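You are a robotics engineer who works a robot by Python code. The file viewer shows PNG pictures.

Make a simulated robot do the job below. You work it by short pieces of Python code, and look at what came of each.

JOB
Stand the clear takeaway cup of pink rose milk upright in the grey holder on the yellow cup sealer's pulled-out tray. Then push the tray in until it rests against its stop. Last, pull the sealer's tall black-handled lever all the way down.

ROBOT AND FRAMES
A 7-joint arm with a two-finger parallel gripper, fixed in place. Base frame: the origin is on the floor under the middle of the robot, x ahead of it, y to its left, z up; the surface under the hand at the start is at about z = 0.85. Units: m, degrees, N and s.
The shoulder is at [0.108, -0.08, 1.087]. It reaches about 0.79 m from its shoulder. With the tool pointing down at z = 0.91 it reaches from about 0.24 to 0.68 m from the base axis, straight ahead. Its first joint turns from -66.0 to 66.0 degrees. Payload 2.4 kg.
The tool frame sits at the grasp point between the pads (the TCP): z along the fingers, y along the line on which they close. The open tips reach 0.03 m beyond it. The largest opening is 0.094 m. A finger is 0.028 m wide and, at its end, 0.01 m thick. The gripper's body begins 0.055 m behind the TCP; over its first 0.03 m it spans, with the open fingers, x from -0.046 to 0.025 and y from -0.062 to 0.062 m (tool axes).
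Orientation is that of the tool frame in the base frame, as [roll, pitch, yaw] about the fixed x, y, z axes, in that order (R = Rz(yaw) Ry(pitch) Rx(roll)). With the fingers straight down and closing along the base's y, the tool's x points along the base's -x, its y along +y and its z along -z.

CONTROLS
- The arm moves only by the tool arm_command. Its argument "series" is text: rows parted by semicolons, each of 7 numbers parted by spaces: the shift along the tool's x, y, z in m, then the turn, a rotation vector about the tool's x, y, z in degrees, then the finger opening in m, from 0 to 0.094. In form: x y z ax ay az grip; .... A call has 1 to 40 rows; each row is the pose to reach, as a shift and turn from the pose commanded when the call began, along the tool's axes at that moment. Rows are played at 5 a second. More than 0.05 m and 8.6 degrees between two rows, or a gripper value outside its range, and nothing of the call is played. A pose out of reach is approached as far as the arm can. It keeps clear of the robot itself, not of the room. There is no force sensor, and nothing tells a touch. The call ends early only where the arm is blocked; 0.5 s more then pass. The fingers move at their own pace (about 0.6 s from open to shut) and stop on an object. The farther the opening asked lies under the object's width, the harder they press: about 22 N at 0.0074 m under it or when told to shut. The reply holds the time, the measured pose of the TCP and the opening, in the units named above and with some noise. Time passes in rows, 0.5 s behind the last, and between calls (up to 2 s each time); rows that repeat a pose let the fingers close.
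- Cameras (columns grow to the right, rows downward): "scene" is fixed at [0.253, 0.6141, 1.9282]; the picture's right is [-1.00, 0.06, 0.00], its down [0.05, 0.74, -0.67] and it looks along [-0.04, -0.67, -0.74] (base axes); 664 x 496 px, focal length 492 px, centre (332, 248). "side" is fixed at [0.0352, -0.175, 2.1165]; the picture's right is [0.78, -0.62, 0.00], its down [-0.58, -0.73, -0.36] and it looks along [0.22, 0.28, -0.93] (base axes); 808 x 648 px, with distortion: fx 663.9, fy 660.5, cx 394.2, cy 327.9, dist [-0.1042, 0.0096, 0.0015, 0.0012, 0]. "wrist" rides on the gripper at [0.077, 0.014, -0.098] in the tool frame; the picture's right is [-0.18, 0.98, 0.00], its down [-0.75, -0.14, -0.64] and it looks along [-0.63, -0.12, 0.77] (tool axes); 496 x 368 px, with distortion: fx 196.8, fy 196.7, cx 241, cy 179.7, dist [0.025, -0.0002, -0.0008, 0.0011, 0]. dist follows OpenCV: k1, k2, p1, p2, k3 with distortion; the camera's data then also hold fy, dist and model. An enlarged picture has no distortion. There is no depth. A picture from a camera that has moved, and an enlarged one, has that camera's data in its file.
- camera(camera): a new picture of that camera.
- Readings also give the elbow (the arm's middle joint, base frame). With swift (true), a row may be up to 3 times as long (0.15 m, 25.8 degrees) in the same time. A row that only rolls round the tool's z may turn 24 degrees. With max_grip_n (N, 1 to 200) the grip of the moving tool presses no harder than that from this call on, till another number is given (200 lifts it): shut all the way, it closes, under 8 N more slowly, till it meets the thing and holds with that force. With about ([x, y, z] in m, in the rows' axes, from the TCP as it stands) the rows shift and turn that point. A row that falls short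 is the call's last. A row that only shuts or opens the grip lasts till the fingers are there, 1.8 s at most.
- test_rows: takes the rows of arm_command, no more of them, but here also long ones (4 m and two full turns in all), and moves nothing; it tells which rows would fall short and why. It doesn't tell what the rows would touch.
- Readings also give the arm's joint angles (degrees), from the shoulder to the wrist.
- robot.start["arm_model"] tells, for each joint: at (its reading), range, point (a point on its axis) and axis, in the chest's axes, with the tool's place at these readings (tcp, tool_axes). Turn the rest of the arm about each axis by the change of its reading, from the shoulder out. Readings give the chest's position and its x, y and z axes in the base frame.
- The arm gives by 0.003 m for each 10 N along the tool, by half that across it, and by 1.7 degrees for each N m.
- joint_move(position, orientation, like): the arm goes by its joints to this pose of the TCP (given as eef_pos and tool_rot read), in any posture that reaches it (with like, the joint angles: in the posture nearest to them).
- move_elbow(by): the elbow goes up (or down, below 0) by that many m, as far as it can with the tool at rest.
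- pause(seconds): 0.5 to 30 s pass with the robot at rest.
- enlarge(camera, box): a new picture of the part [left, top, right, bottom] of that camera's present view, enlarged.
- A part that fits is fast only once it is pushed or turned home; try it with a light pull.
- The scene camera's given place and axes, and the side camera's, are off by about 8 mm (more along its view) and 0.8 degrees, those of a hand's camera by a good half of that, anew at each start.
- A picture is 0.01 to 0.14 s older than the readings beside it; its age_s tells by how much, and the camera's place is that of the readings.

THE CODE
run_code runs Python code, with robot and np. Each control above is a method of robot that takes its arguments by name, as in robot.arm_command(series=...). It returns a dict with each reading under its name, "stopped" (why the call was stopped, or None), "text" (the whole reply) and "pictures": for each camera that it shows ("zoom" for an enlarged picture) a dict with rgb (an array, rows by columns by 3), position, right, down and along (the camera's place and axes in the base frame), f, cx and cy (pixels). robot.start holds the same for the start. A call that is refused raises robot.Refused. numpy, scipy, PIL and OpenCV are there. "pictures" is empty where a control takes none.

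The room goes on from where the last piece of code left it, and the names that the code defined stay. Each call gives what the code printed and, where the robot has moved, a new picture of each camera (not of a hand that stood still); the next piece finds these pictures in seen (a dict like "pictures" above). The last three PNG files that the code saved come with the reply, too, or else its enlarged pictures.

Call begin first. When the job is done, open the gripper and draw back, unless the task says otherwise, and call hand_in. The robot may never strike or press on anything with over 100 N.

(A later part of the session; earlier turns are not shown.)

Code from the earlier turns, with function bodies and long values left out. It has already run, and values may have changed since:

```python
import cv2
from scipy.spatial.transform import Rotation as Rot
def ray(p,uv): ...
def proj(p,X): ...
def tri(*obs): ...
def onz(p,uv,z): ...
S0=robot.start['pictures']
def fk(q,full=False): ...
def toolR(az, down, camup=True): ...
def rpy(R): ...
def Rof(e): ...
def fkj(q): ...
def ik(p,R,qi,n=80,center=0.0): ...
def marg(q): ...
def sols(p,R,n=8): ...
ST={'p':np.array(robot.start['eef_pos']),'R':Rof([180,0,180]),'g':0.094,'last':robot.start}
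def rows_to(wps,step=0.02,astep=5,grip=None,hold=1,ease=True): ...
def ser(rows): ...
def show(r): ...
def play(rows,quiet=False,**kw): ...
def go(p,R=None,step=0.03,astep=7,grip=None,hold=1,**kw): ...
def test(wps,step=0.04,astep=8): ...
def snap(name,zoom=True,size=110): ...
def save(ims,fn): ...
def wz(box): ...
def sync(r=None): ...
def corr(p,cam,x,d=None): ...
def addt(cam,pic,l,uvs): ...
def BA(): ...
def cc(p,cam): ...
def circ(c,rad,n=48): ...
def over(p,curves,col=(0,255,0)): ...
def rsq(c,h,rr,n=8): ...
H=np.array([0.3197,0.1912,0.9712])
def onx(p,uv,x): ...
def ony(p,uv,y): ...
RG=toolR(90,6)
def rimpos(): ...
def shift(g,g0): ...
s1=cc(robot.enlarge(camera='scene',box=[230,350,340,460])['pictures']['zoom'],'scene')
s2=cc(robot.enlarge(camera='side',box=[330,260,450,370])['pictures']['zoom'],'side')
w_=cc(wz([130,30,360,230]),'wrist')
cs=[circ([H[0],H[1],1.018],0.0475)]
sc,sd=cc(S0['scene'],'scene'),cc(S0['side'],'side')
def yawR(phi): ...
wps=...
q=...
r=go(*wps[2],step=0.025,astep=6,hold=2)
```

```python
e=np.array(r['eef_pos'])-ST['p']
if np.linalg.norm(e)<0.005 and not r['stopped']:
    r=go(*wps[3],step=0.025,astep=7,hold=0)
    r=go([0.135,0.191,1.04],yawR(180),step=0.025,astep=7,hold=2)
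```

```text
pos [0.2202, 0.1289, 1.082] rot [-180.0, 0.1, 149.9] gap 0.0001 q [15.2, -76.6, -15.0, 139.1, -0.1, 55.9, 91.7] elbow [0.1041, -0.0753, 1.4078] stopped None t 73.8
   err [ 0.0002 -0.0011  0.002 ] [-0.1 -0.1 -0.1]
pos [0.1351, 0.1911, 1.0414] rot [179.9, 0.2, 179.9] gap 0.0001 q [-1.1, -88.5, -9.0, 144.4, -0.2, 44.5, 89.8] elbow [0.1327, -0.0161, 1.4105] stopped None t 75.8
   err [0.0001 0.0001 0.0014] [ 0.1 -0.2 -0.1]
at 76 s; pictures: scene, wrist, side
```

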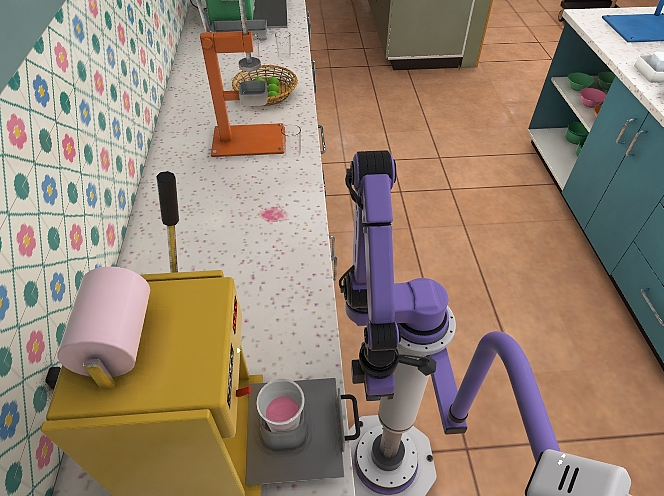

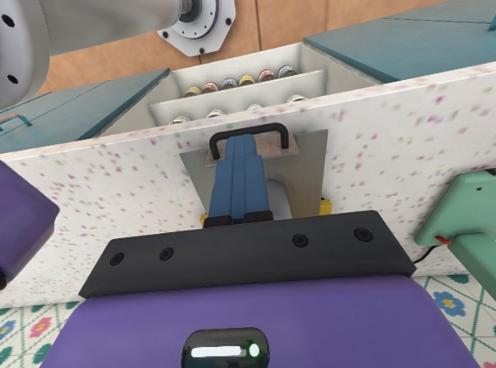

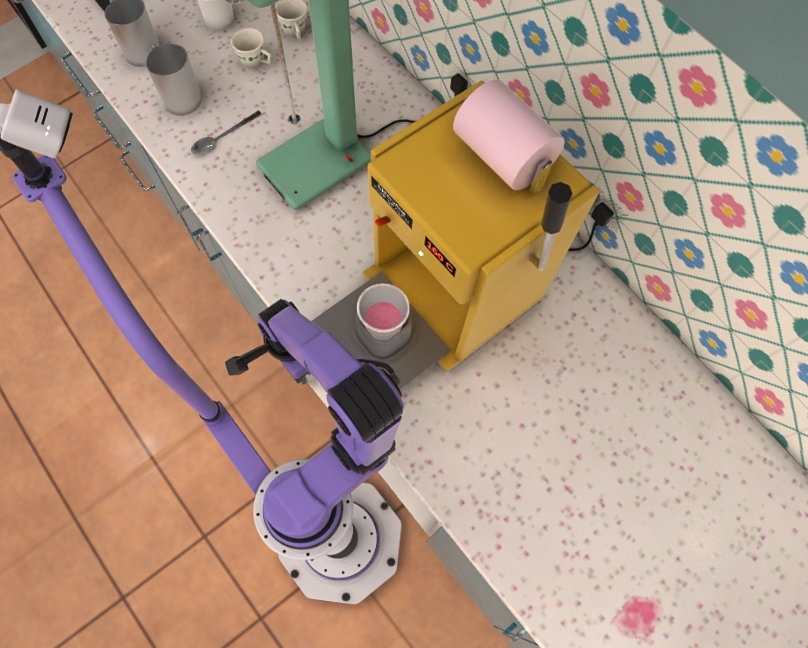

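```python
r=go([0.134,0.191,0.93],yawR(180),step=0.02,hold=2)
s1=cc(robot.enlarge(camera='scene',box=[290,360,420,470])['pictures']['zoom'],'scene')
w_=cc(wz([130,80,370,260]),'wrist')
```

```text
pos [0.1327, 0.192, 0.9308] rot [179.9, 0.2, 179.9] gap 0.0001 q [20.5, -108.8, 22.3, 141.0, -0.3, 16.6, 88.8] elbow [0.127, 0.0894, 1.3808] stopped None t 78.1
   err [-0.0013  0.001   0.0008] [ 0.1 -0.2 -0.1]
at 78 s; pictures: scene, wrist, side, 116_zoom.png, 117_zoom.png
```

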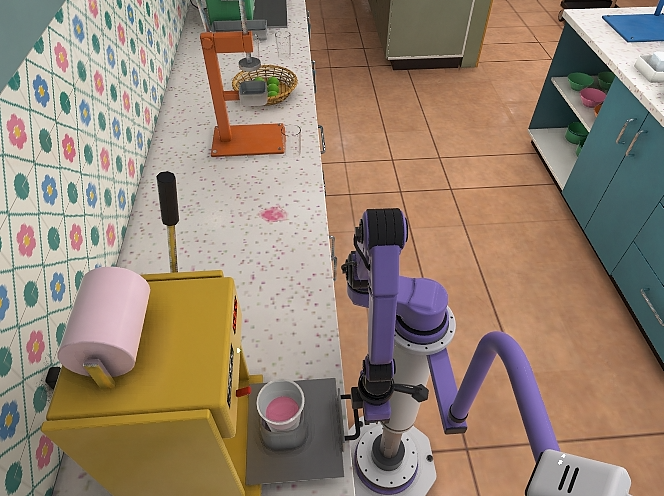

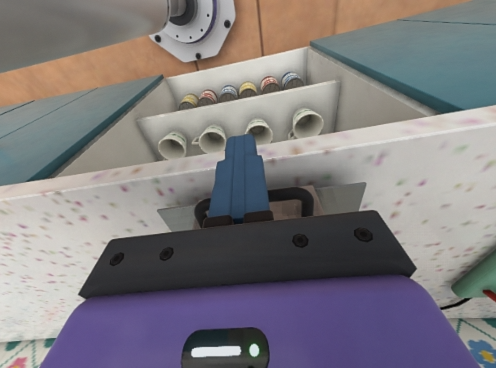

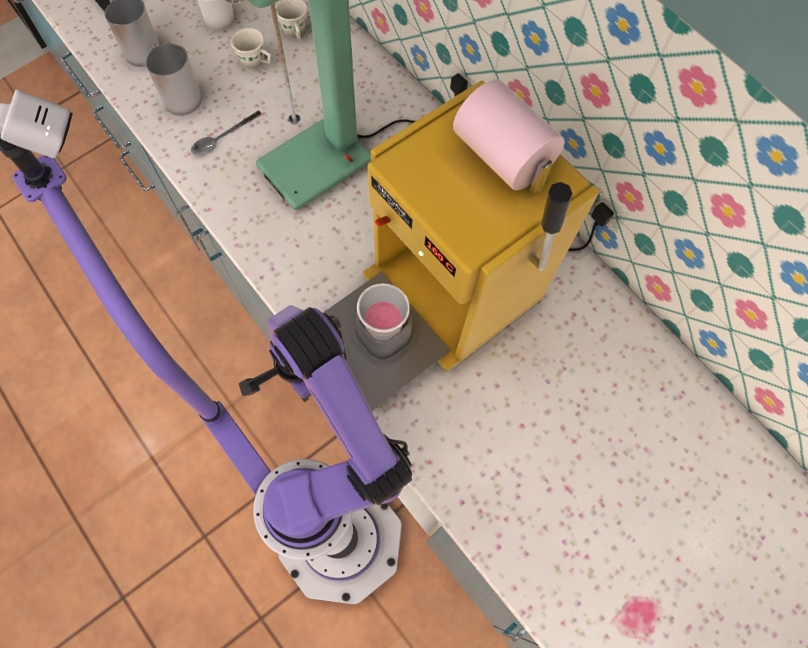

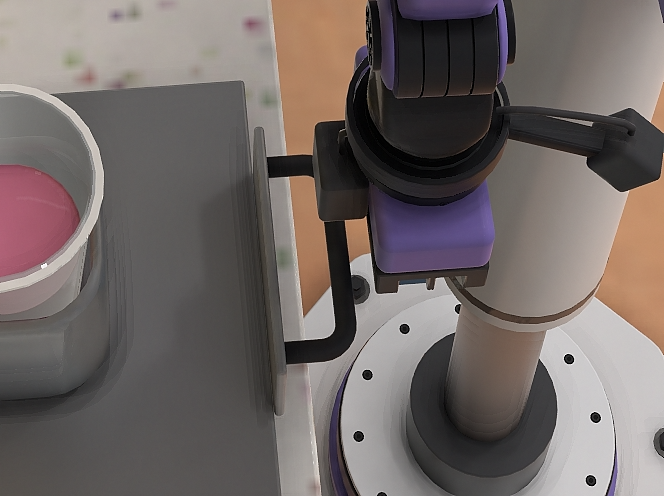

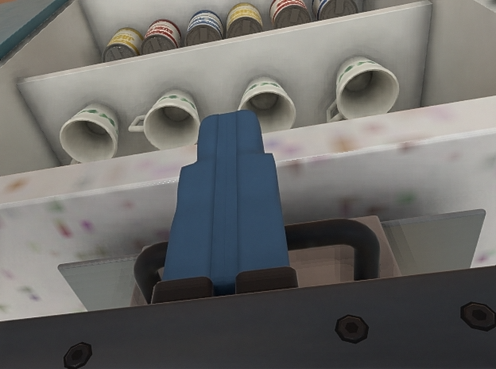

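```python
def pushpose(s):
    al=float(np.clip((s-0.02)/0.16*24,0,24));R=toolR(0,90-al,False)
    return np.array([0.165+s,0.191,0.922])+R[:,0]*0.020-R[:,2]*0.011,R
def push(slist,lim=0.004):
    for s in slist:
        p,R=pushpose(s);r=play(rows_to([(p,R)],0.005,3,hold=1),quiet=True)
        e=np.array(r['eef_pos'])-p;ef=fkj(np.array(r['joint angles']))[0]-p
        print(round(s,4),'err',e.round(4),'fk',ef.round(4),'rot',Rot.from_matrix(Rof(r['tool_rot'])@R.T).as_rotvec(degrees=True).round(1),r['joint angles'],r['stopped'])
        ST['s']=s
        if r['stopped'] or (e[0]+ef[0])/2<-lim: break
    return r
r=push([-0.004,0.002,0.008,0.016,0.026,0.036,0.046,0.056,0.066,0.076,0.086])
```

```text
-0.004 err [-0.0003  0.0007  0.0012] fk [0.0011 0.0004 0.0015] rot [ 0.2 -0.2 -0.1] [21.0, -107.1, 21.7, 140.5, -0.2, 17.7, 86.5] None
0.002 err [-0.0008  0.0002  0.0002] fk [-0.0001 -0.0005  0.0009] rot [ 0.1 -0.2 -0.2] [21.3, -106.2, 21.9, 140.4, -0.2, 17.7, 85.3] None
0.008 err [-0.0017  0.001   0.0018] fk [-0.0005 -0.0003  0.001 ] rot [ 0.1 -0.2 -0.1] [21.7, -105.2, 22.0, 140.1, -0.1, 17.8, 83.8] None
0.016 err [-0.0018 -0.0002 -0.0004] fk [-0.0002  0.0001  0.    ] rot [ 0.1 -0.1 -0.1] [22.1, -103.6, 22.5, 139.5, -0.1, 18.0, 81.8] None
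0.026 err [0.0004 0.     0.0001] fk [ 0.0008 -0.0001  0.0002] rot [-0.1  0.4 -0.2] [22.7, -102.0, 22.8, 138.9, -1.6, 18.2, 80.9] None
0.036 err [-0.0003 -0.0005  0.0007] fk [ 0.0004 -0.0005  0.0005] rot [-0.1  0.5 -0.1] [23.3, -101.6, 23.1, 138.4, -6.3, 18.3, 84.4] None
0.046 err [-0.0003 -0.0005  0.001 ] fk [ 0.0007 -0.0004  0.0007] rot [ 0.   0.4 -0.1] [24.3, -101.4, 23.5, 137.8, -11.1, 18.1, 87.7] None
0.056 err [ 0.     -0.0007  0.0015] fk [ 0.0001 -0.0007  0.001 ] rot [ 0.   0.1 -0. ] [25.5, -101.7, 24.0, 137.0, -16.1, 18.4, 91.5] None
0.066 err [-0.001  -0.0002  0.0009] fk [ 0.0002 -0.0007  0.0005] rot [-0.1  0.4 -0.1] [26.6, -101.6, 24.8, 136.0, -20.2, 18.7, 94.2] None
0.076 err [-0.0007  0.0008  0.    ] fk [-0.0001 -0.0005 -0.0002] rot [-0.1  0.2 -0. ] [28.2, -102.2, 25.7, 134.9, -25.0, 18.9, 97.7] None
0.086 err [-0.0005 -0.0006  0.0005] fk [ 0.0014 -0.0001  0.0004] rot [ 0.2  0.2 -0.1] [30.0, -102.6, 26.4, 133.7, -29.5, 19.1, 100.6] None
at 89 s; pictures: scene, wrist, side
```

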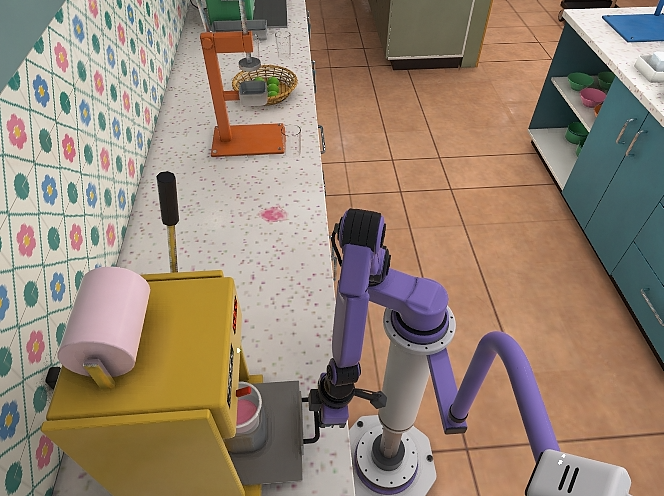

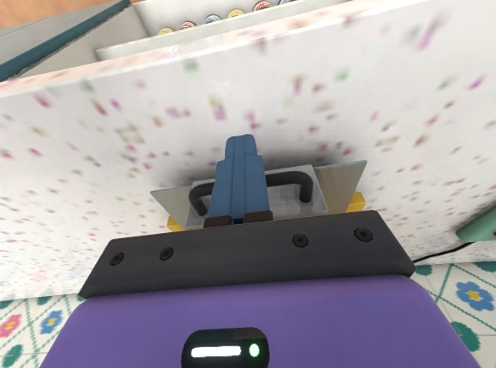

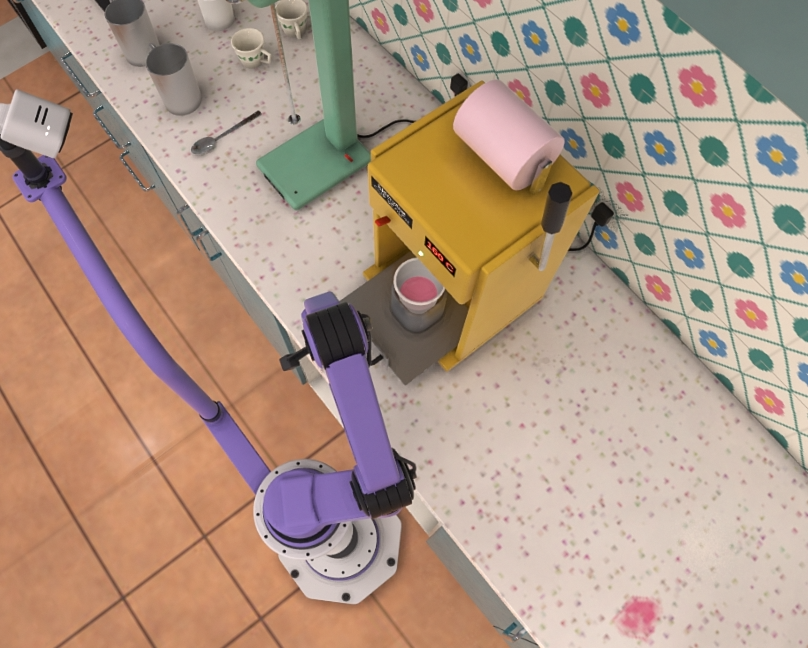

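```python
r=push([0.094,0.102,0.11]+list(np.arange(0.115,0.192,0.004)),lim=0.003)
s1=cc(robot.enlarge(camera='scene',box=[200,340,380,496])['pictures']['zoom'],'scene')
s2=cc(robot.enlarge(camera='side',box=[330,230,500,400])['pictures']['zoom'],'side')
```

```text
0.094 err [-0.0023 -0.0006  0.002 ] fk [-0.0004 -0.0011  0.0011] rot [ 0.1  0.2 -0.1] [31.3, -103.3, 26.8, 133.0, -32.5, 19.6, 102.7] None
0.102 err [-0.0008  0.0008  0.002 ] fk [0.0006 0.0006 0.0012] rot [ 0.1  0.2 -0.1] [32.3, -103.3, 27.6, 131.7, -35.1, 20.1, 104.0] None
0.11 err [-0.001  -0.0011  0.0005] fk [ 0.0007 -0.0005 -0.0003] rot [-0.1  0.2 -0. ] [33.9, -103.9, 28.6, 130.7, -38.5, 20.3, 106.4] None
0.115 err [-0.0002  0.0011  0.0007] fk [0.0004 0.0001 0.0002] rot [-0.2  0.2 -0.1] [34.6, -104.2, 29.0, 130.0, -40.2, 20.7, 107.4] None
0.119 err [-0.0001  0.0001  0.0014] fk [-0.0002 -0.0002  0.0001] rot [-0.1  0.3 -0.2] [35.1, -104.3, 29.3, 129.6, -41.3, 20.9, 108.1] None
0.123 err [-0.0003 -0.0006  0.0019] fk [0.0002 0.0003 0.0009] rot [-0.1  0.5 -0.1] [35.5, -104.2, 29.5, 129.1, -42.3, 21.1, 108.4] None
0.127 err [-0.0006 -0.0006  0.0022] fk [ 0.0001 -0.0004  0.0007] rot [-0.2  0.  -0.1] [36.6, -105.0, 30.0, 128.5, -44.5, 21.5, 110.1] None
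0.131 err [-0.0001  0.0002  0.0011] fk [-0.0001 -0.0002  0.0008] rot [ 0.3  0.2 -0. ] [37.7, -105.5, 30.3, 128.1, -46.4, 21.1, 111.3] None
0.135 err [-0.0012  0.      0.0017] fk [-0.0003 -0.0009  0.0008] rot [ 0.2  0.2 -0. ] [38.2, -105.5, 30.6, 127.7, -47.4, 21.3, 111.8] None
0.139 err [-0.0004 -0.0003  0.0004] fk [-0.0003 -0.0011  0.0004] rot [ 0.2 -0.2 -0. ] [39.3, -106.3, 31.2, 127.0, -49.5, 21.7, 113.4] None
0.143 err [-0.0012 -0.0004  0.0017] fk [ 0.0006 -0.0001  0.0007] rot [0.1 0.2 0.1] [39.6, -106.1, 31.6, 126.3, -50.4, 22.0, 113.6] None
0.147 err [-0.0004 -0.0005  0.0013] fk [-0.0006  0.      0.0007] rot [0.1 0.2 0. ] [40.1, -106.3, 31.9, 125.9, -51.4, 22.1, 114.1] None
0.151 err [-0.0004 -0.0001  0.0011] fk [ 0.0002 -0.0001  0.0007] rot [-0.   0.4  0.2] [40.6, -106.2, 32.3, 125.3, -52.4, 22.3, 114.4] None
0.155 err [0.0002 0.0003 0.0007] fk [0.0004 0.0001 0.0009] rot [ 0.2 -0.   0.3] [41.7, -107.0, 32.8, 124.6, -54.5, 22.7, 116.0] None
0.159 err [-0.0003 -0.0004  0.0009] fk [0.     0.0004 0.0007] rot [0.1 0.2 0.2] [42.1, -107.0, 33.2, 124.1, -55.5, 22.8, 116.4] None
0.163 err [-0.0014  0.0009 -0.0003] fk [ 0.0001 -0.001  -0.0004] rot [ 0.1  0.2 -0.2] [42.7, -107.1, 33.8, 123.5, -56.3, 23.2, 117.3] None
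0.167 err [ 0.0003 -0.0013  0.0007] fk [ 0.0004 -0.0011  0.0007] rot [ 0.   0.4 -0.2] [42.9, -106.8, 33.9, 123.1, -56.9, 23.4, 117.1] None
0.171 err [-0.0003 -0.0005  0.0016] fk [ 0.0005 -0.0003  0.0008] rot [-0.2  0.1  0.1] [43.7, -107.3, 34.4, 122.4, -58.6, 23.7, 118.0] None
0.175 err [-0.0039 -0.0005  0.0009] fk [-0.003  -0.0002 -0.0003] rot [-0.2  0.5  0.3] [44.1, -107.7, 34.8, 122.2, -59.6, 23.7, 118.7] None
at 103 s; pictures: scene, wrist, side, 150_zoom.png, 151_zoom.png
```

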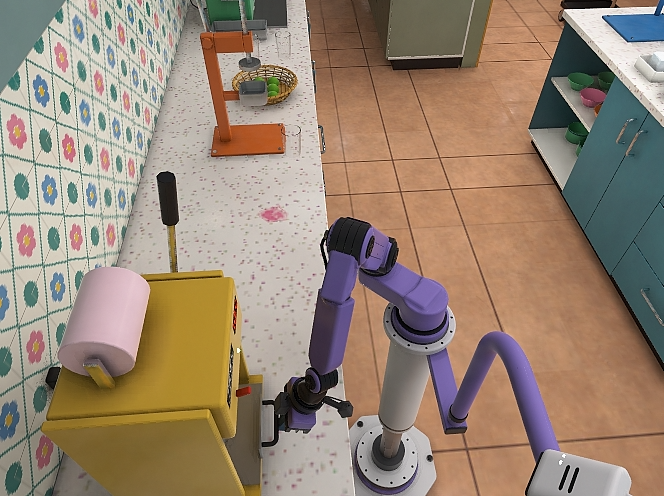

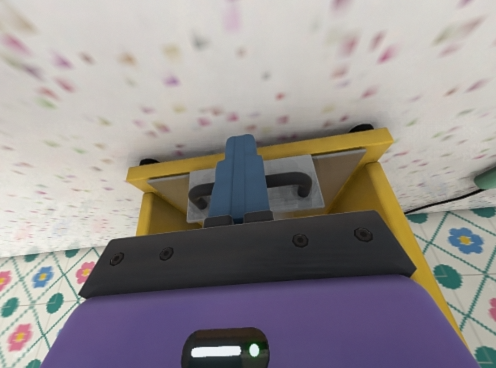

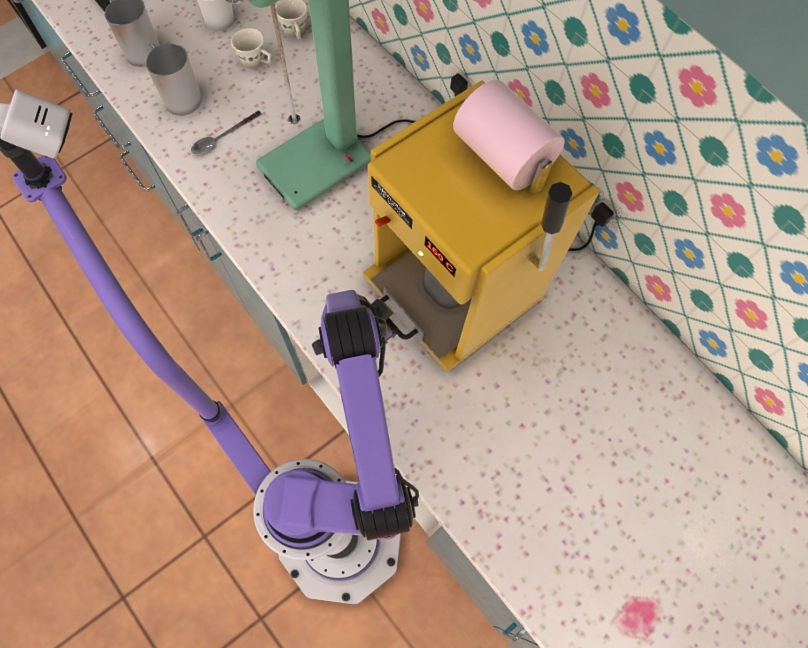

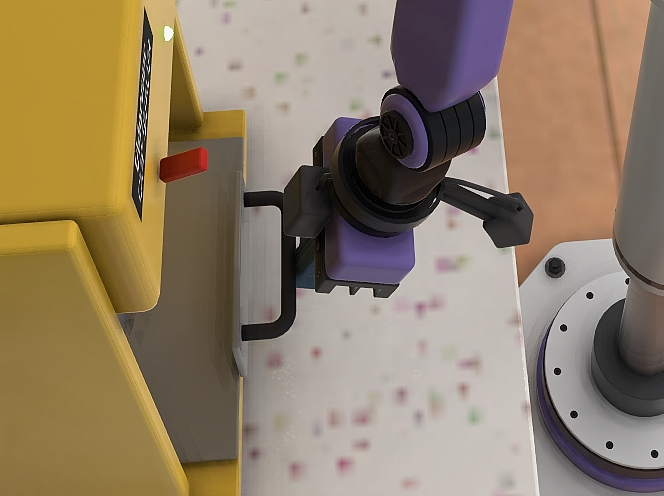

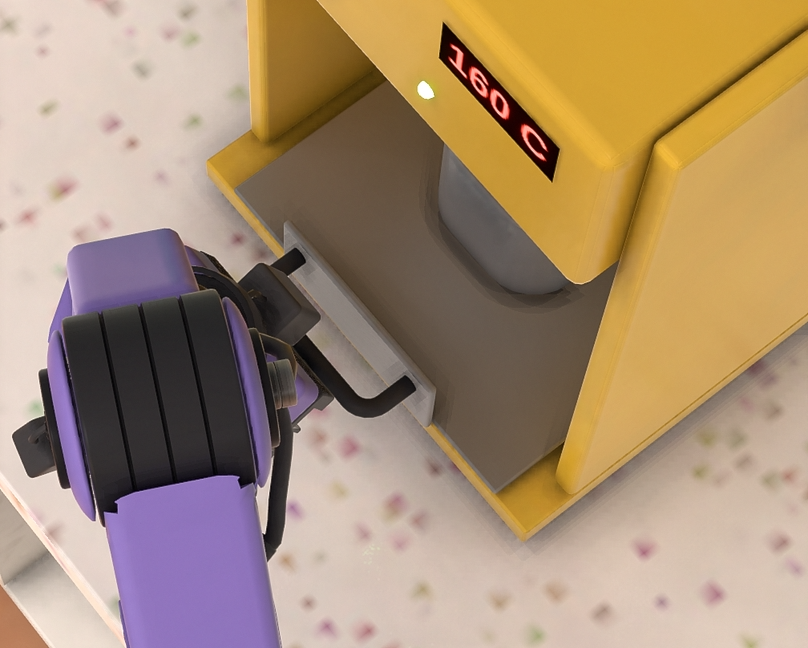

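```python
r=push([0.177],lim=0.02)
s2b=cc(robot.enlarge(camera='side',box=[330,230,500,400])['pictures']['zoom'],'side')
p,R=pushpose(0.177)
r=go(p-[0.012,0,0],R,step=0.004,hold=1)
r=go(p+[-0.05,0,0.03],R,step=0.015,hold=3)
s2c=cc(robot.enlarge(camera='side',box=[330,230,500,400])['pictures']['zoom'],'side')
def tm(a,b,box):
    l,t,rr,bb=box;ga=np.array(a['rgb']).astype(np.float32);gb=np.array(b['rgb']).astype(np.float32)
    m=cv2.matchTemplate(gb[t-15:bb+15,l-15:rr+15],ga[t:bb,l:rr],cv2.TM_CCOEFF_NORMED);_,v,_,loc=cv2.minMaxLoc(m);return loc[0]-15,loc[1]-15,round(v,3)
for b in (s2b,s2c): print(tm(s2,b,(470,465,520,505)),tm(s2,b,(225,170,260,205)),tm(s2,b,(505,515,545,550)))
print('tray corner now',onz(s2c,(497,492),0.887))
```

```text
0.177 err [-0.0062 -0.0001 -0.0003] fk [-0.005  -0.0001 -0.001 ] rot [0.1 0.8 0.4] [44.7, -108.2, 35.0, 122.1, -60.4, 23.4, 119.5] None
pos [0.3073, 0.1908, 0.9259] rot [179.9, 23.3, -179.9] gap 0.0001 q [45.2, -110.1, 34.6, 122.6, -61.0, 24.2, 121.5] elbow [0.174, 0.0747, 1.3464] stopped None t 105.4
   err [ 0.     -0.0002  0.0018] [0.1 0.3 0.1]
pos [0.2703, 0.1911, 0.9546] rot [179.9, 23.3, -179.9] gap 0.0001 q [41.7, -113.7, 26.7, 127.8, -53.1, 28.0, 119.9] elbow [0.1482, 0.0583, 1.3698] stopped None t 107.3
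   err [0.001  0.0001 0.0005] [0.1 0.3 0.1]
(0, 0, 0.999) (0, 0, 0.999) (0, 0, 0.998)
(0, 0, 0.998) (0, 0, 0.998) (0, 0, 0.996)
tray corner now [0.3711 0.0814 0.887 ]
at 107 s; pictures: scene, wrist, side, 154_zoom.png, 157_zoom.png
```

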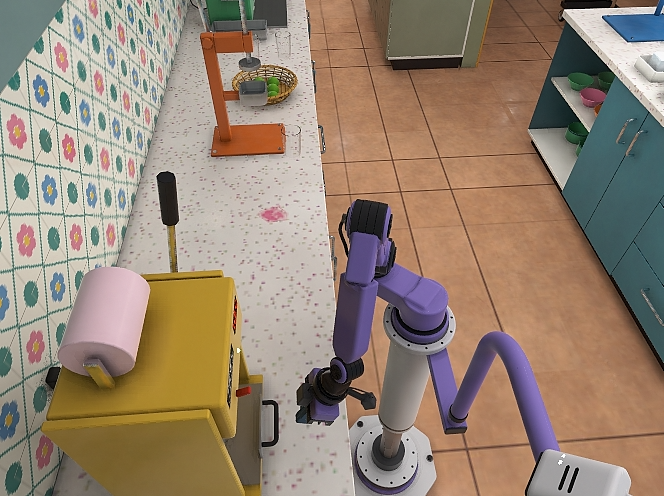

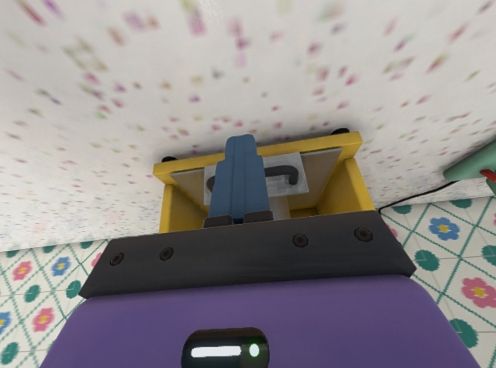

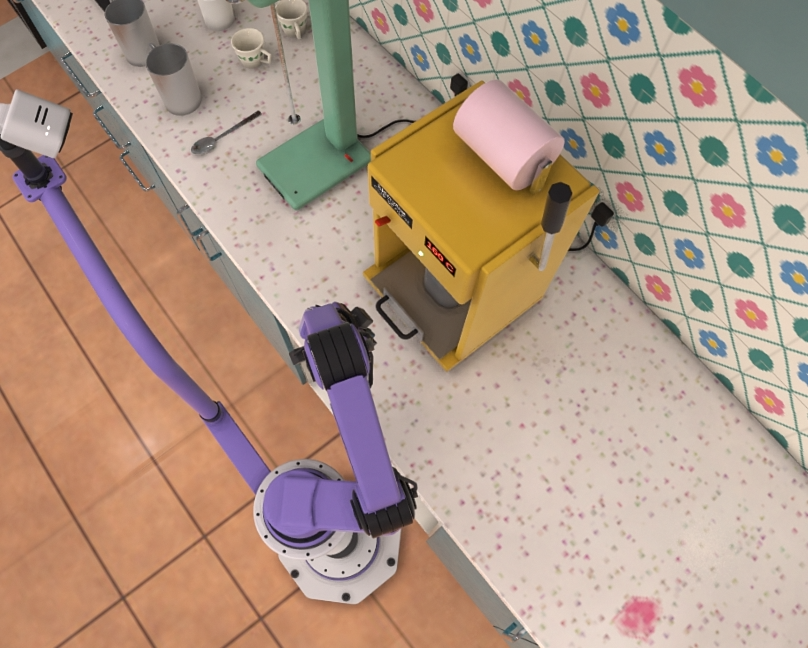

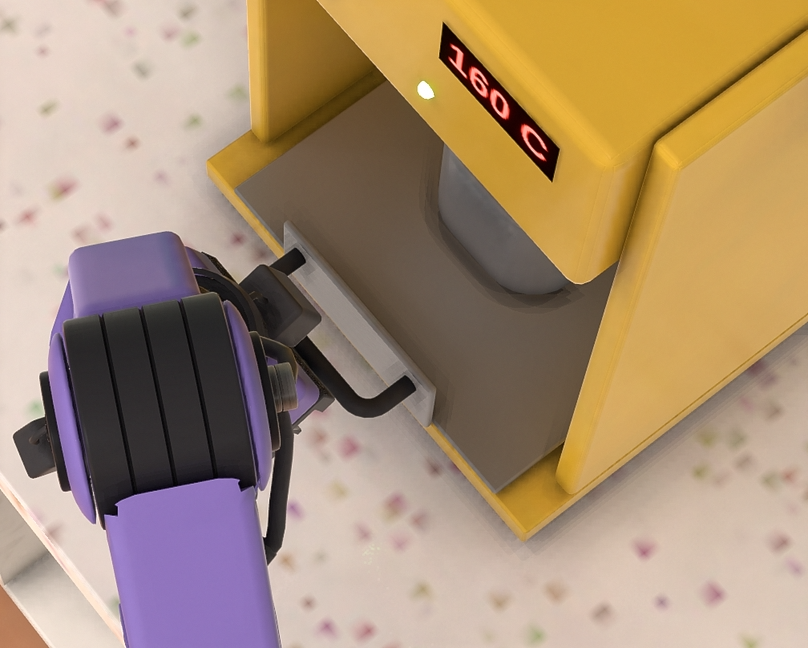

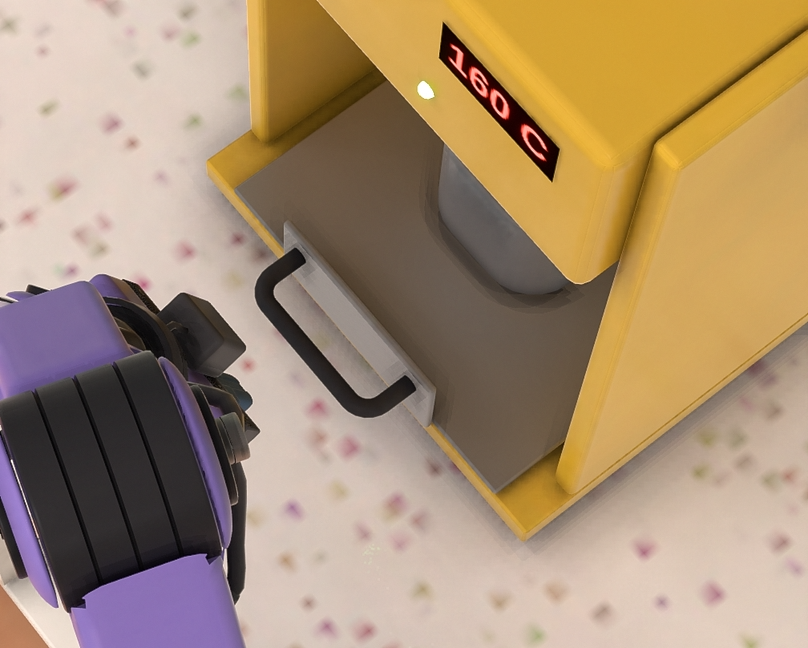

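```python
wps=[([0.24,0.17,1.06],yawR(180)),([0.27,0.05,1.08],yawR(90)),([0.29,0.04,1.08],toolR(90,55)),([0.31,0.13,1.04],toolR(90,15))]
test(wps)
for w in wps:
    r=go(*w,step=0.03,astep=7,hold=1)
    if r['stopped'] or np.linalg.norm(np.array(r['eef_pos'])-ST['p'])>0.006: break
w_=cc(wz([300,20,496,220]),'wrist')
```

```text
every row is in reach
pos [0.2386, 0.1693, 1.0606] rot [179.8, -0.1, 179.9] gap 0.0001 q [32.6, -94.7, 4.1, 125.1, 0.3, 50.7, 62.1] elbow [0.1331, -0.0339, 1.4099] stopped None t 108.9
   err [-0.0014 -0.0007  0.0006] [ 0.2  0.1 -0.1]
pos [0.2705, 0.0492, 1.0819] rot [-179.8, -0.3, 90.1] gap 0.0001 q [45.0, -84.0, -6.8, 131.9, 0.5, 54.9, 128.6] elbow [0.0879, -0.1005, 1.4083] stopped None t 113.5
   err [ 0.0005 -0.0008  0.0019] [0.3 0.2 0.1]
pos [0.2903, 0.0396, 1.0806] rot [-179.9, -34.9, 89.8] gap 0.0001 q [55.4, -65.2, -3.9, 138.3, 47.5, 49.9, 67.0] elbow [0.0837, -0.11, 1.4129] stopped None t 115.6
   err [ 0.0003 -0.0004  0.0006] [-0.1  0.1 -0.1]
pos [0.3118, 0.1298, 1.0414] rot [-179.4, -74.9, 89.5] gap 0.0001 q [53.3, -64.8, 31.2, 141.2, 99.3, 73.5, 7.9] elbow [0.253, -0.0723, 1.354] stopped None t 117.7
   err [ 0.0018 -0.0002  0.0014] [-0.1  0.2  0.1]
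at 118 s; pictures: scene, wrist, side, 164_zoom.png
```

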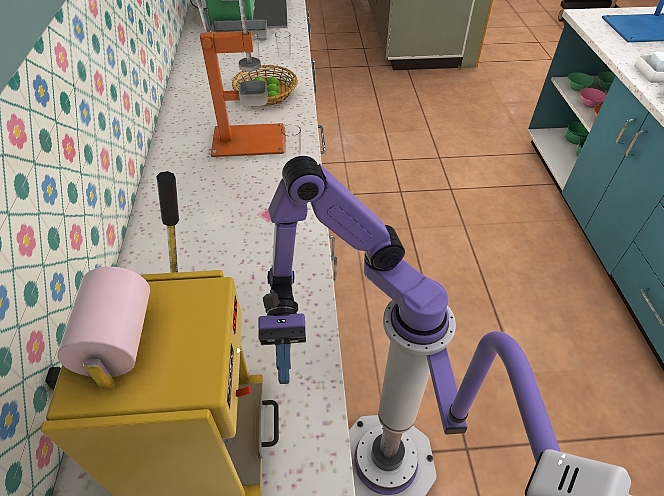

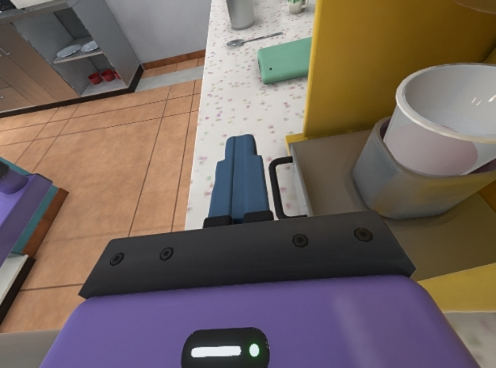

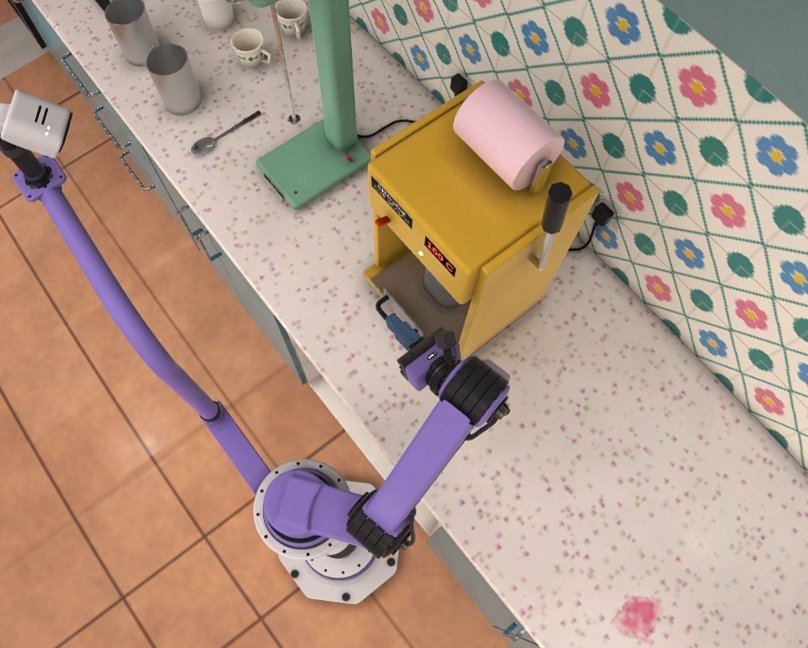

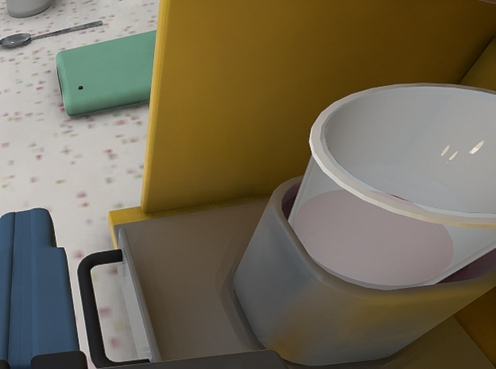

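```python
PV=np.array([0.5036,0.031,1.205])
def levpose(th,rad=0.22,y=0.022,dz=0):
    t=np.radians(th);u=np.array([-np.sin(t),0,np.cos(t)]);z=np.array([0,1.,0])
    p=PV+rad*u;p[1]=y
    return p,np.stack([u,np.cross(z,u),z],1)
q=np.array([55,-45,0,100,90,95,60.])
for th in (11,30,50,70,90,110,125):
    p,R=levpose(th);q,e=ik(p,R,q,center=0.1);print(th,p.round(3),round(e,4),q.round(0),fkj(q)[2][3].round(3))
wps=[([0.31,-0.06,1.08],toolR(90,15)),([0.47,-0.08,1.25],toolR(90,5))]
test(wps+[levpose(11,y=-0.06)]+[levpose(t) for t in (11,30,50,70,90,110,125)])
for w in wps:
    r=go(*w,step=0.03,astep=7,hold=1,grip=0.07)
    if r['stopped'] or np.linalg.norm(np.array(r['eef_pos'])-ST['p'])>0.006: break
wl1=cc(robot.camera(camera='wrist')['pictures']['wrist'],'wrist')
wl1z=cc(wz([170,40,390,220]),'wrist')
```

```text
11 [0.462 0.022 1.421] 0.0 [ 47. -36.  17.  72.  90. 102.  80.] [ 0.199 -0.121  1.39 ]
30 [0.394 0.022 1.396] 0.0 [ 49. -36.   4.  95.  88. 103.  51.] [ 0.131 -0.113  1.409]
50 [0.335 0.022 1.346] 0.0 [ 51. -35.  -5. 115.  85. 105.  20.] [ 0.083 -0.104  1.412]
70 [0.297 0.022 1.28 ] 0.0 [ 53. -35.  -7. 132.  80. 105. -16.] [ 0.072 -0.103  1.412]
90 [0.284 0.022 1.205] 0.0 [ 53. -35.   2. 143.  75. 101. -56.] [ 0.116 -0.12   1.41 ]
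110 [0.297 0.022 1.13 ] 0.0 [ 52. -34.  21. 144.  72.  95. -95.] [ 0.205 -0.146  1.382]
125 [0.323 0.022 1.079] 0.0 [  48.  -30.   35.  139.   72.   92. -119.] [ 0.27  -0.158  1.343]
every row is in reach
pos [0.3095, -0.0609, 1.0805] rot [-179.5, -74.9, 89.6] gap 0.0702 q [53.1, -20.9, 25.0, 133.5, 54.9, 86.9, 18.3] elbow [0.2067, -0.1853, 1.3732] stopped None t 120.4
   err [-0.0005 -0.0009  0.0005] [-0.1  0.1  0.1]
pos [0.4706, -0.0796, 1.2502] rot [-177.8, -84.8, 87.6] gap 0.0702 q [41.0, -13.8, 28.5, 87.6, 72.4, 111.6, 59.4] elbow [0.2459, -0.1618, 1.3619] stopped None t 123.3
   err [0.0006 0.0004 0.0002] [-0.2  0.2 -0.2]
at 123 s; pictures: scene, wrist, side, 170_zoom.png
```

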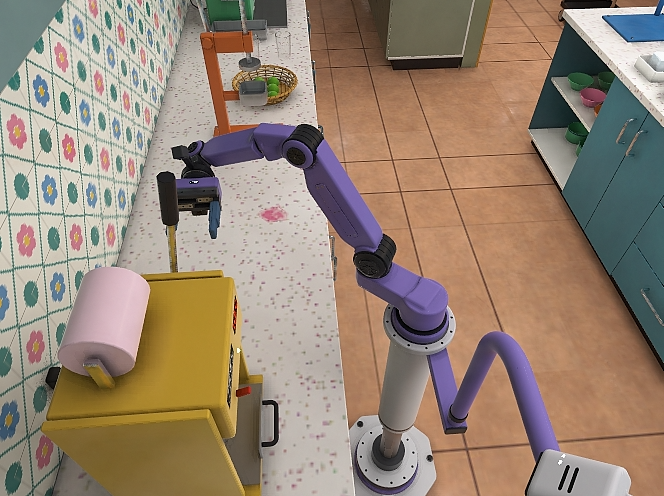

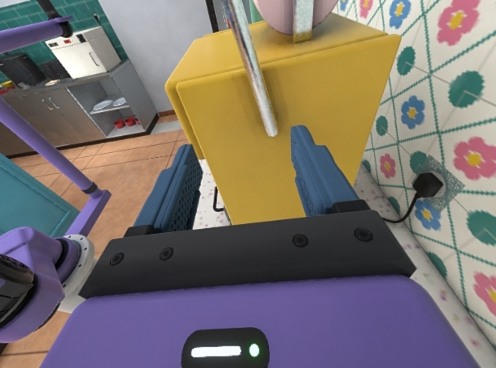

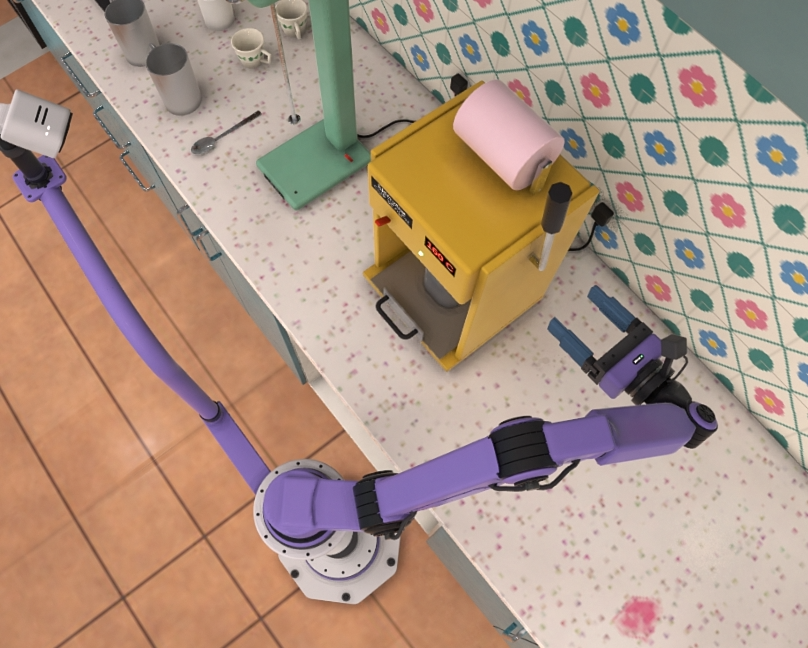

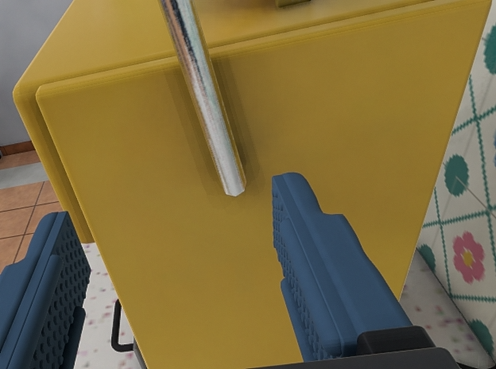

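```python
r=go([0.40,-0.06,1.22],toolR(90,5),step=0.03,hold=2)
wl2=cc(robot.camera(camera='wrist')['pictures']['wrist'],'wrist')
u,v=proj(wl2,PV)[0];print(u,v)
wl2z=cc(wz([int(u-60),int(v-55),int(u+60),int(v+35)]),'wrist')
sl=cc(robot.enlarge(camera='side',box=[490,215,590,295])['pictures']['zoom'],'side')
```

```text
pos [0.4002, -0.061, 1.2207] rot [-178.9, -84.9, 88.7] gap 0.0702 q [44.2, -15.8, 19.1, 109.9, 67.4, 108.1, 46.2] elbow [0.2027, -0.154, 1.3862] stopped None t 124.8
   err [ 0.0002 -0.001   0.0007] [-0.1  0.1 -0.2]
351.1904045883408 106.57853710115961
at 125 s; pictures: scene, wrist, side, 174_zoom.png, 175_zoom.png
```

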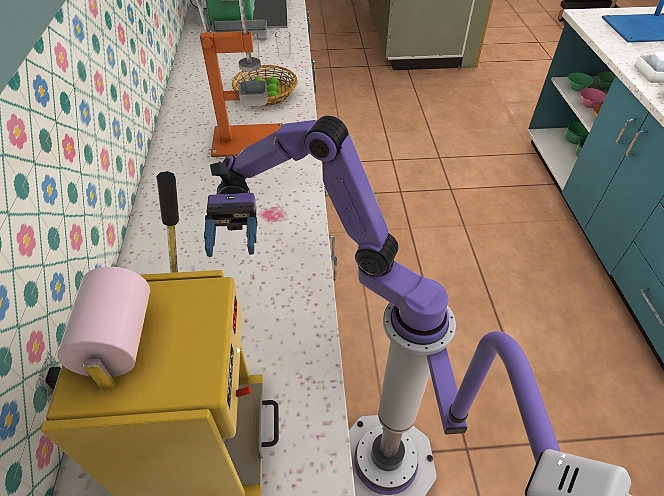

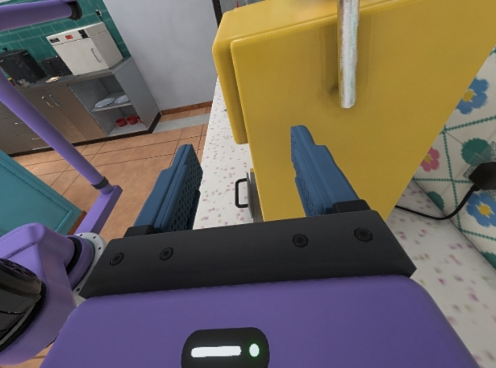

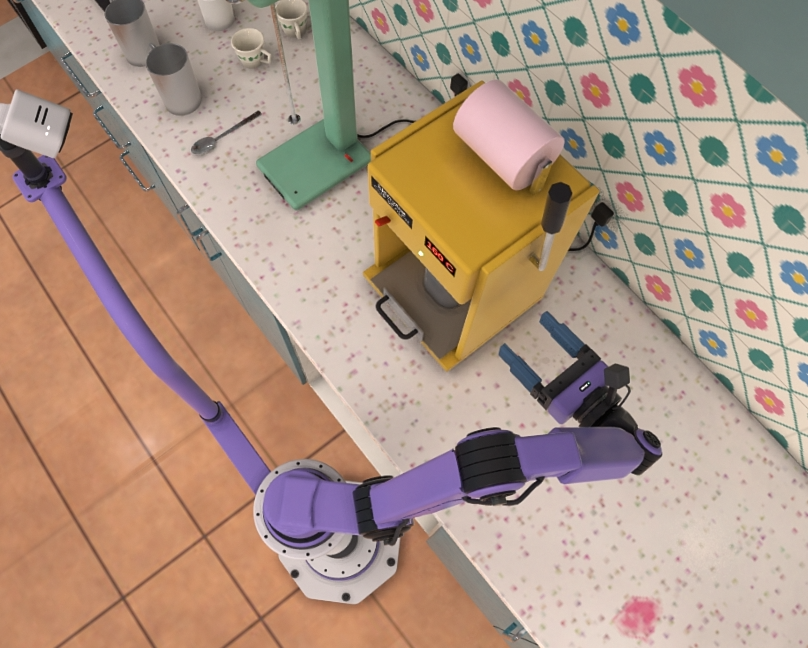

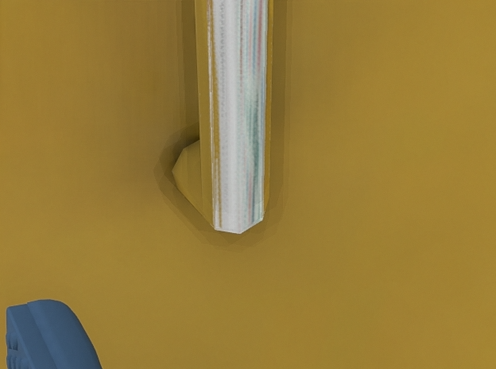

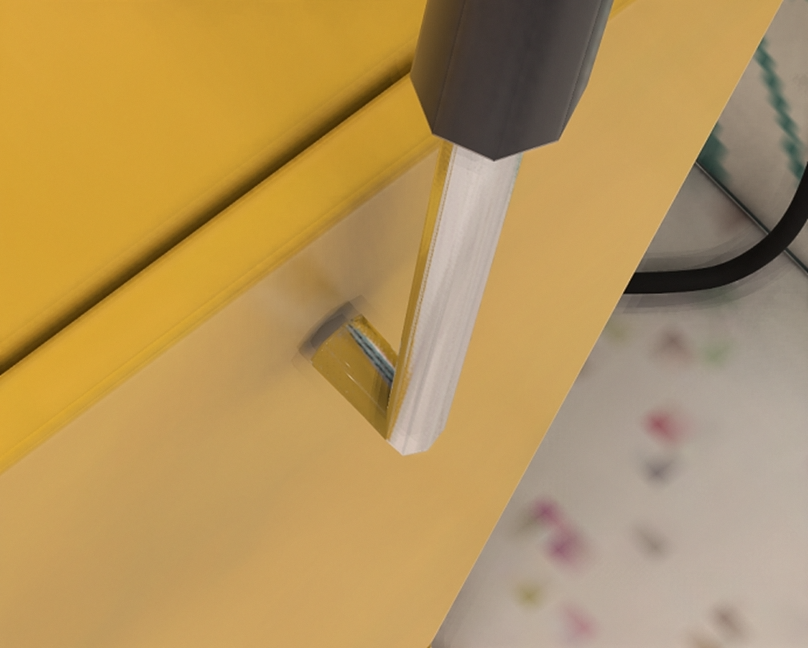

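```python
print(tri((sl,(413,428)),(wl2z,(232,217)),(wl1z,(233,184))))
print(tri((sl,(335,338)),(wl2z,(202,174))))
print(ony(sl,(335,338),0.058),ony(wl2z,(202,174),0.058))
PV=np.array([0.501,0.031,1.206])
top=np.array([0.4544,0.0307,1.4596]);hb=np.array([0.469,0.03,1.368])
for X in (top,hb): d_=X-PV;print(np.degrees(np.arctan2(-d_[0],d_[2])),np.linalg.norm(d_))
p,R=levpose(10.5,0.215,y=-0.045)
r=go(p,R,step=0.03,astep=5,hold=2)
wl3=cc(robot.camera(camera='wrist')['pictures']['wrist'],'wrist')
wl3z=cc(wz([130,30,360,230]),'wrist')
```

```text
(array([0.4992, 0.031 , 1.2094]), [0.0006, 0.0012, 0.0018])
(array([0.5002, 0.054 , 1.2087]), [0.0002, 0.0002])
[0.5085 0.058  1.1931] [0.5017 0.058  1.2067]
10.412171585839888 0.25784609750779636
11.173838241814732 0.16513327950476867
pos [0.463, -0.0466, 1.4186] rot [89.6, -79.7, -179.5] gap 0.0702 q [35.9, -10.8, 19.7, 68.8, 90.8, 115.2, 81.4] elbow [0.2213, -0.1341, 1.3854] stopped None t 127.5
   err [ 0.0012 -0.0016  0.0012] [0.1 0.2 0.1]
at 128 s; pictures: scene, wrist, side, 179_zoom.png
```

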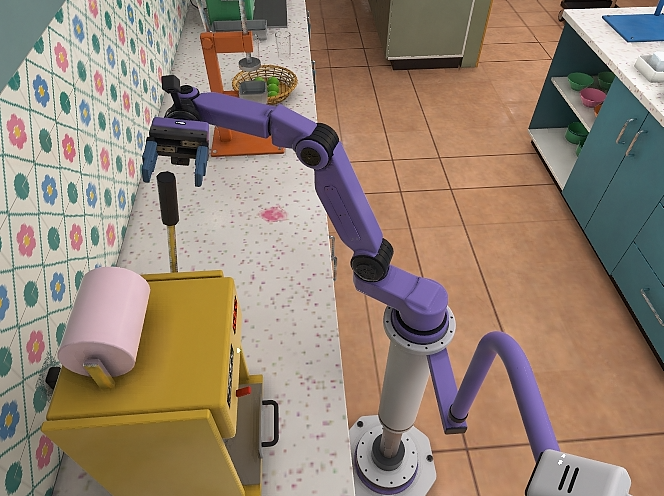

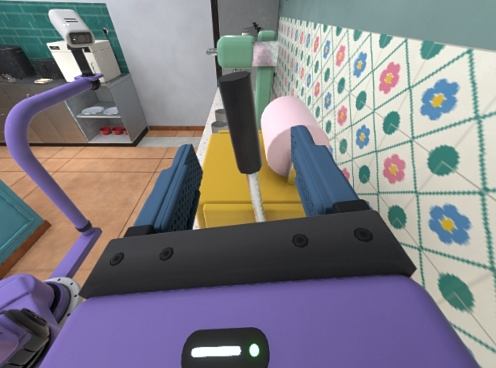

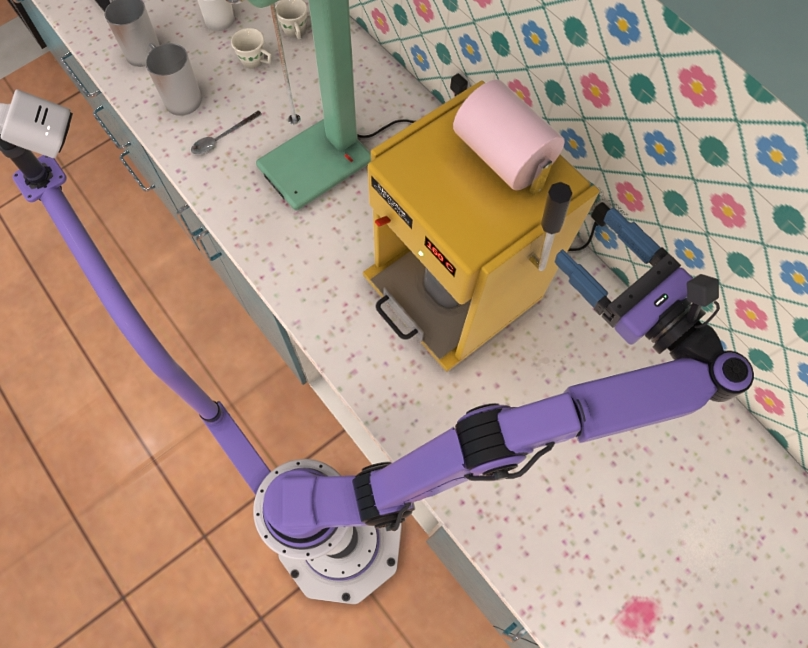

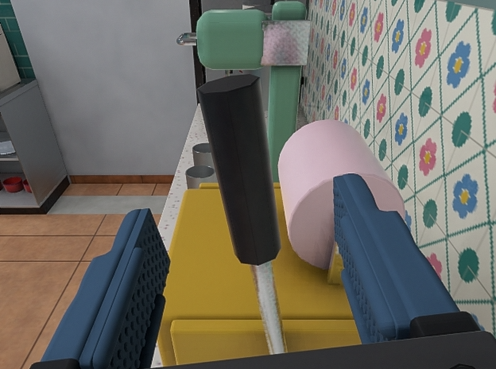

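```python
PV=np.array([0.4997,0.031,1.209]);LR=0.215;LY=0.027
r=go(*levpose(10.2,LR,y=-0.01),step=0.012,hold=2)
if np.linalg.norm(np.array(r['eef_pos'])-ST['p'])>0.002: sync()
r=go(*levpose(10.2,LR,y=LY),step=0.012,hold=2)
r=go(ST['p'],grip=0.0,hold=8,max_grip_n=20)
ST['th']=10.2
def pull(ths,lim=0.006,sub=2.0):
    for th in ths:
        n=max(1,int(np.ceil(abs(th-ST['th'])/sub)))
        rows=[(*levpose(t,LR,LY),ST['g']) for t in np.linspace(ST['th'],th,n+1)[1:]];rows+=[rows[-1]]
        r=play(rows,quiet=True);p,R=levpose(th,LR,LY);ST['th']=th
        pm=(np.array(r['eef_pos'])+fkj(np.array(r['joint angles']))[0])/2
        e=R.T@(pm-p);d_=pm-PV
        print(round(th,1),'meas th %.1f'%np.degrees(np.arctan2(-d_[0],d_[2])),'err(rad,lag,y)',e.round(4),'rot',Rot.from_matrix(R.T@Rof(r['tool_rot'])).as_rotvec(degrees=True).round(1),r['finger_gap'],r['joint angles'],r['stopped'])
        if r['stopped'] or np.linalg.norm(e)>lim or 'short' in r['text']: print(r['text']);break
    return r
r=pull([12,14,17,20,24,28])
```

```text
pos [0.4599, -0.01, 1.4211] rot [89.7, -79.8, -179.5] gap 0.0702 q [33.4, -12.3, 16.3, 73.2, 90.3, 111.3, 80.3] elbow [0.2121, -0.112, 1.3933] stopped None t 129.0
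   err [-0.0017  0.      0.0005] [0.1 0.  0.2]
pos [0.4621, 0.0261, 1.4219] rot [89.7, -79.8, -179.5] gap 0.0702 q [30.5, -13.8, 13.5, 77.1, 89.9, 106.9, 79.1] elbow [0.2031, -0.0948, 1.3963] stopped None t 130.5
   err [ 0.0005 -0.0009  0.0013] [0.1 0.  0.2]
pos [0.462, 0.0258, 1.4209] rot [90.2, -80.0, 179.9] gap 0.0323 q [30.5, -13.8, 13.3, 77.3, 89.8, 106.8, 79.3] elbow [0.202, -0.095, 1.3982] stopped None t 133.1
   err [ 0.0004 -0.0012  0.0003] [-0.   0.2  0.1]
12 meas th 11.6 err(rad,lag,y) [ 0.      0.0013 -0.0012] rot [-0.1 -0.1  0.4] 0.0323 [33.1, -17.0, 12.4, 78.8, 89.6, 106.1, 77.2] None
14 meas th 13.9 err(rad,lag,y) [ 0.      0.0003 -0.001 ] rot [-0.1 -0.1  0.4] 0.0323 [33.5, -17.3, 10.8, 81.1, 89.3, 106.2, 74.4] None
17 meas th 16.8 err(rad,lag,y) [ 0.0001  0.0006 -0.0012] rot [ 0.1 -0.1  0.5] 0.0323 [34.2, -17.6, 8.7, 84.5, 89.0, 106.5, 70.0] None
20 meas th 19.8 err(rad,lag,y) [ 0.0006  0.0008 -0.0015] rot [-0.1 -0.1  0.4] 0.0323 [34.8, -17.9, 6.7, 87.7, 88.6, 106.8, 65.8] None
24 meas th 23.8 err(rad,lag,y) [-0.0005  0.0008 -0.0016] rot [0.1 0.  0.4] 0.0323 [35.6, -18.3, 4.2, 92.0, 88.0, 107.1, 60.0] None
28 meas th 28.0 err(rad,lag,y) [ 0.0004  0.0002 -0.0016] rot [ 0.1 -0.   0.4] 0.0323 [36.4, -18.7, 1.7, 96.2, 87.4, 107.5, 54.0] None
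at 138 s; pictures: scene, wrist, side
```

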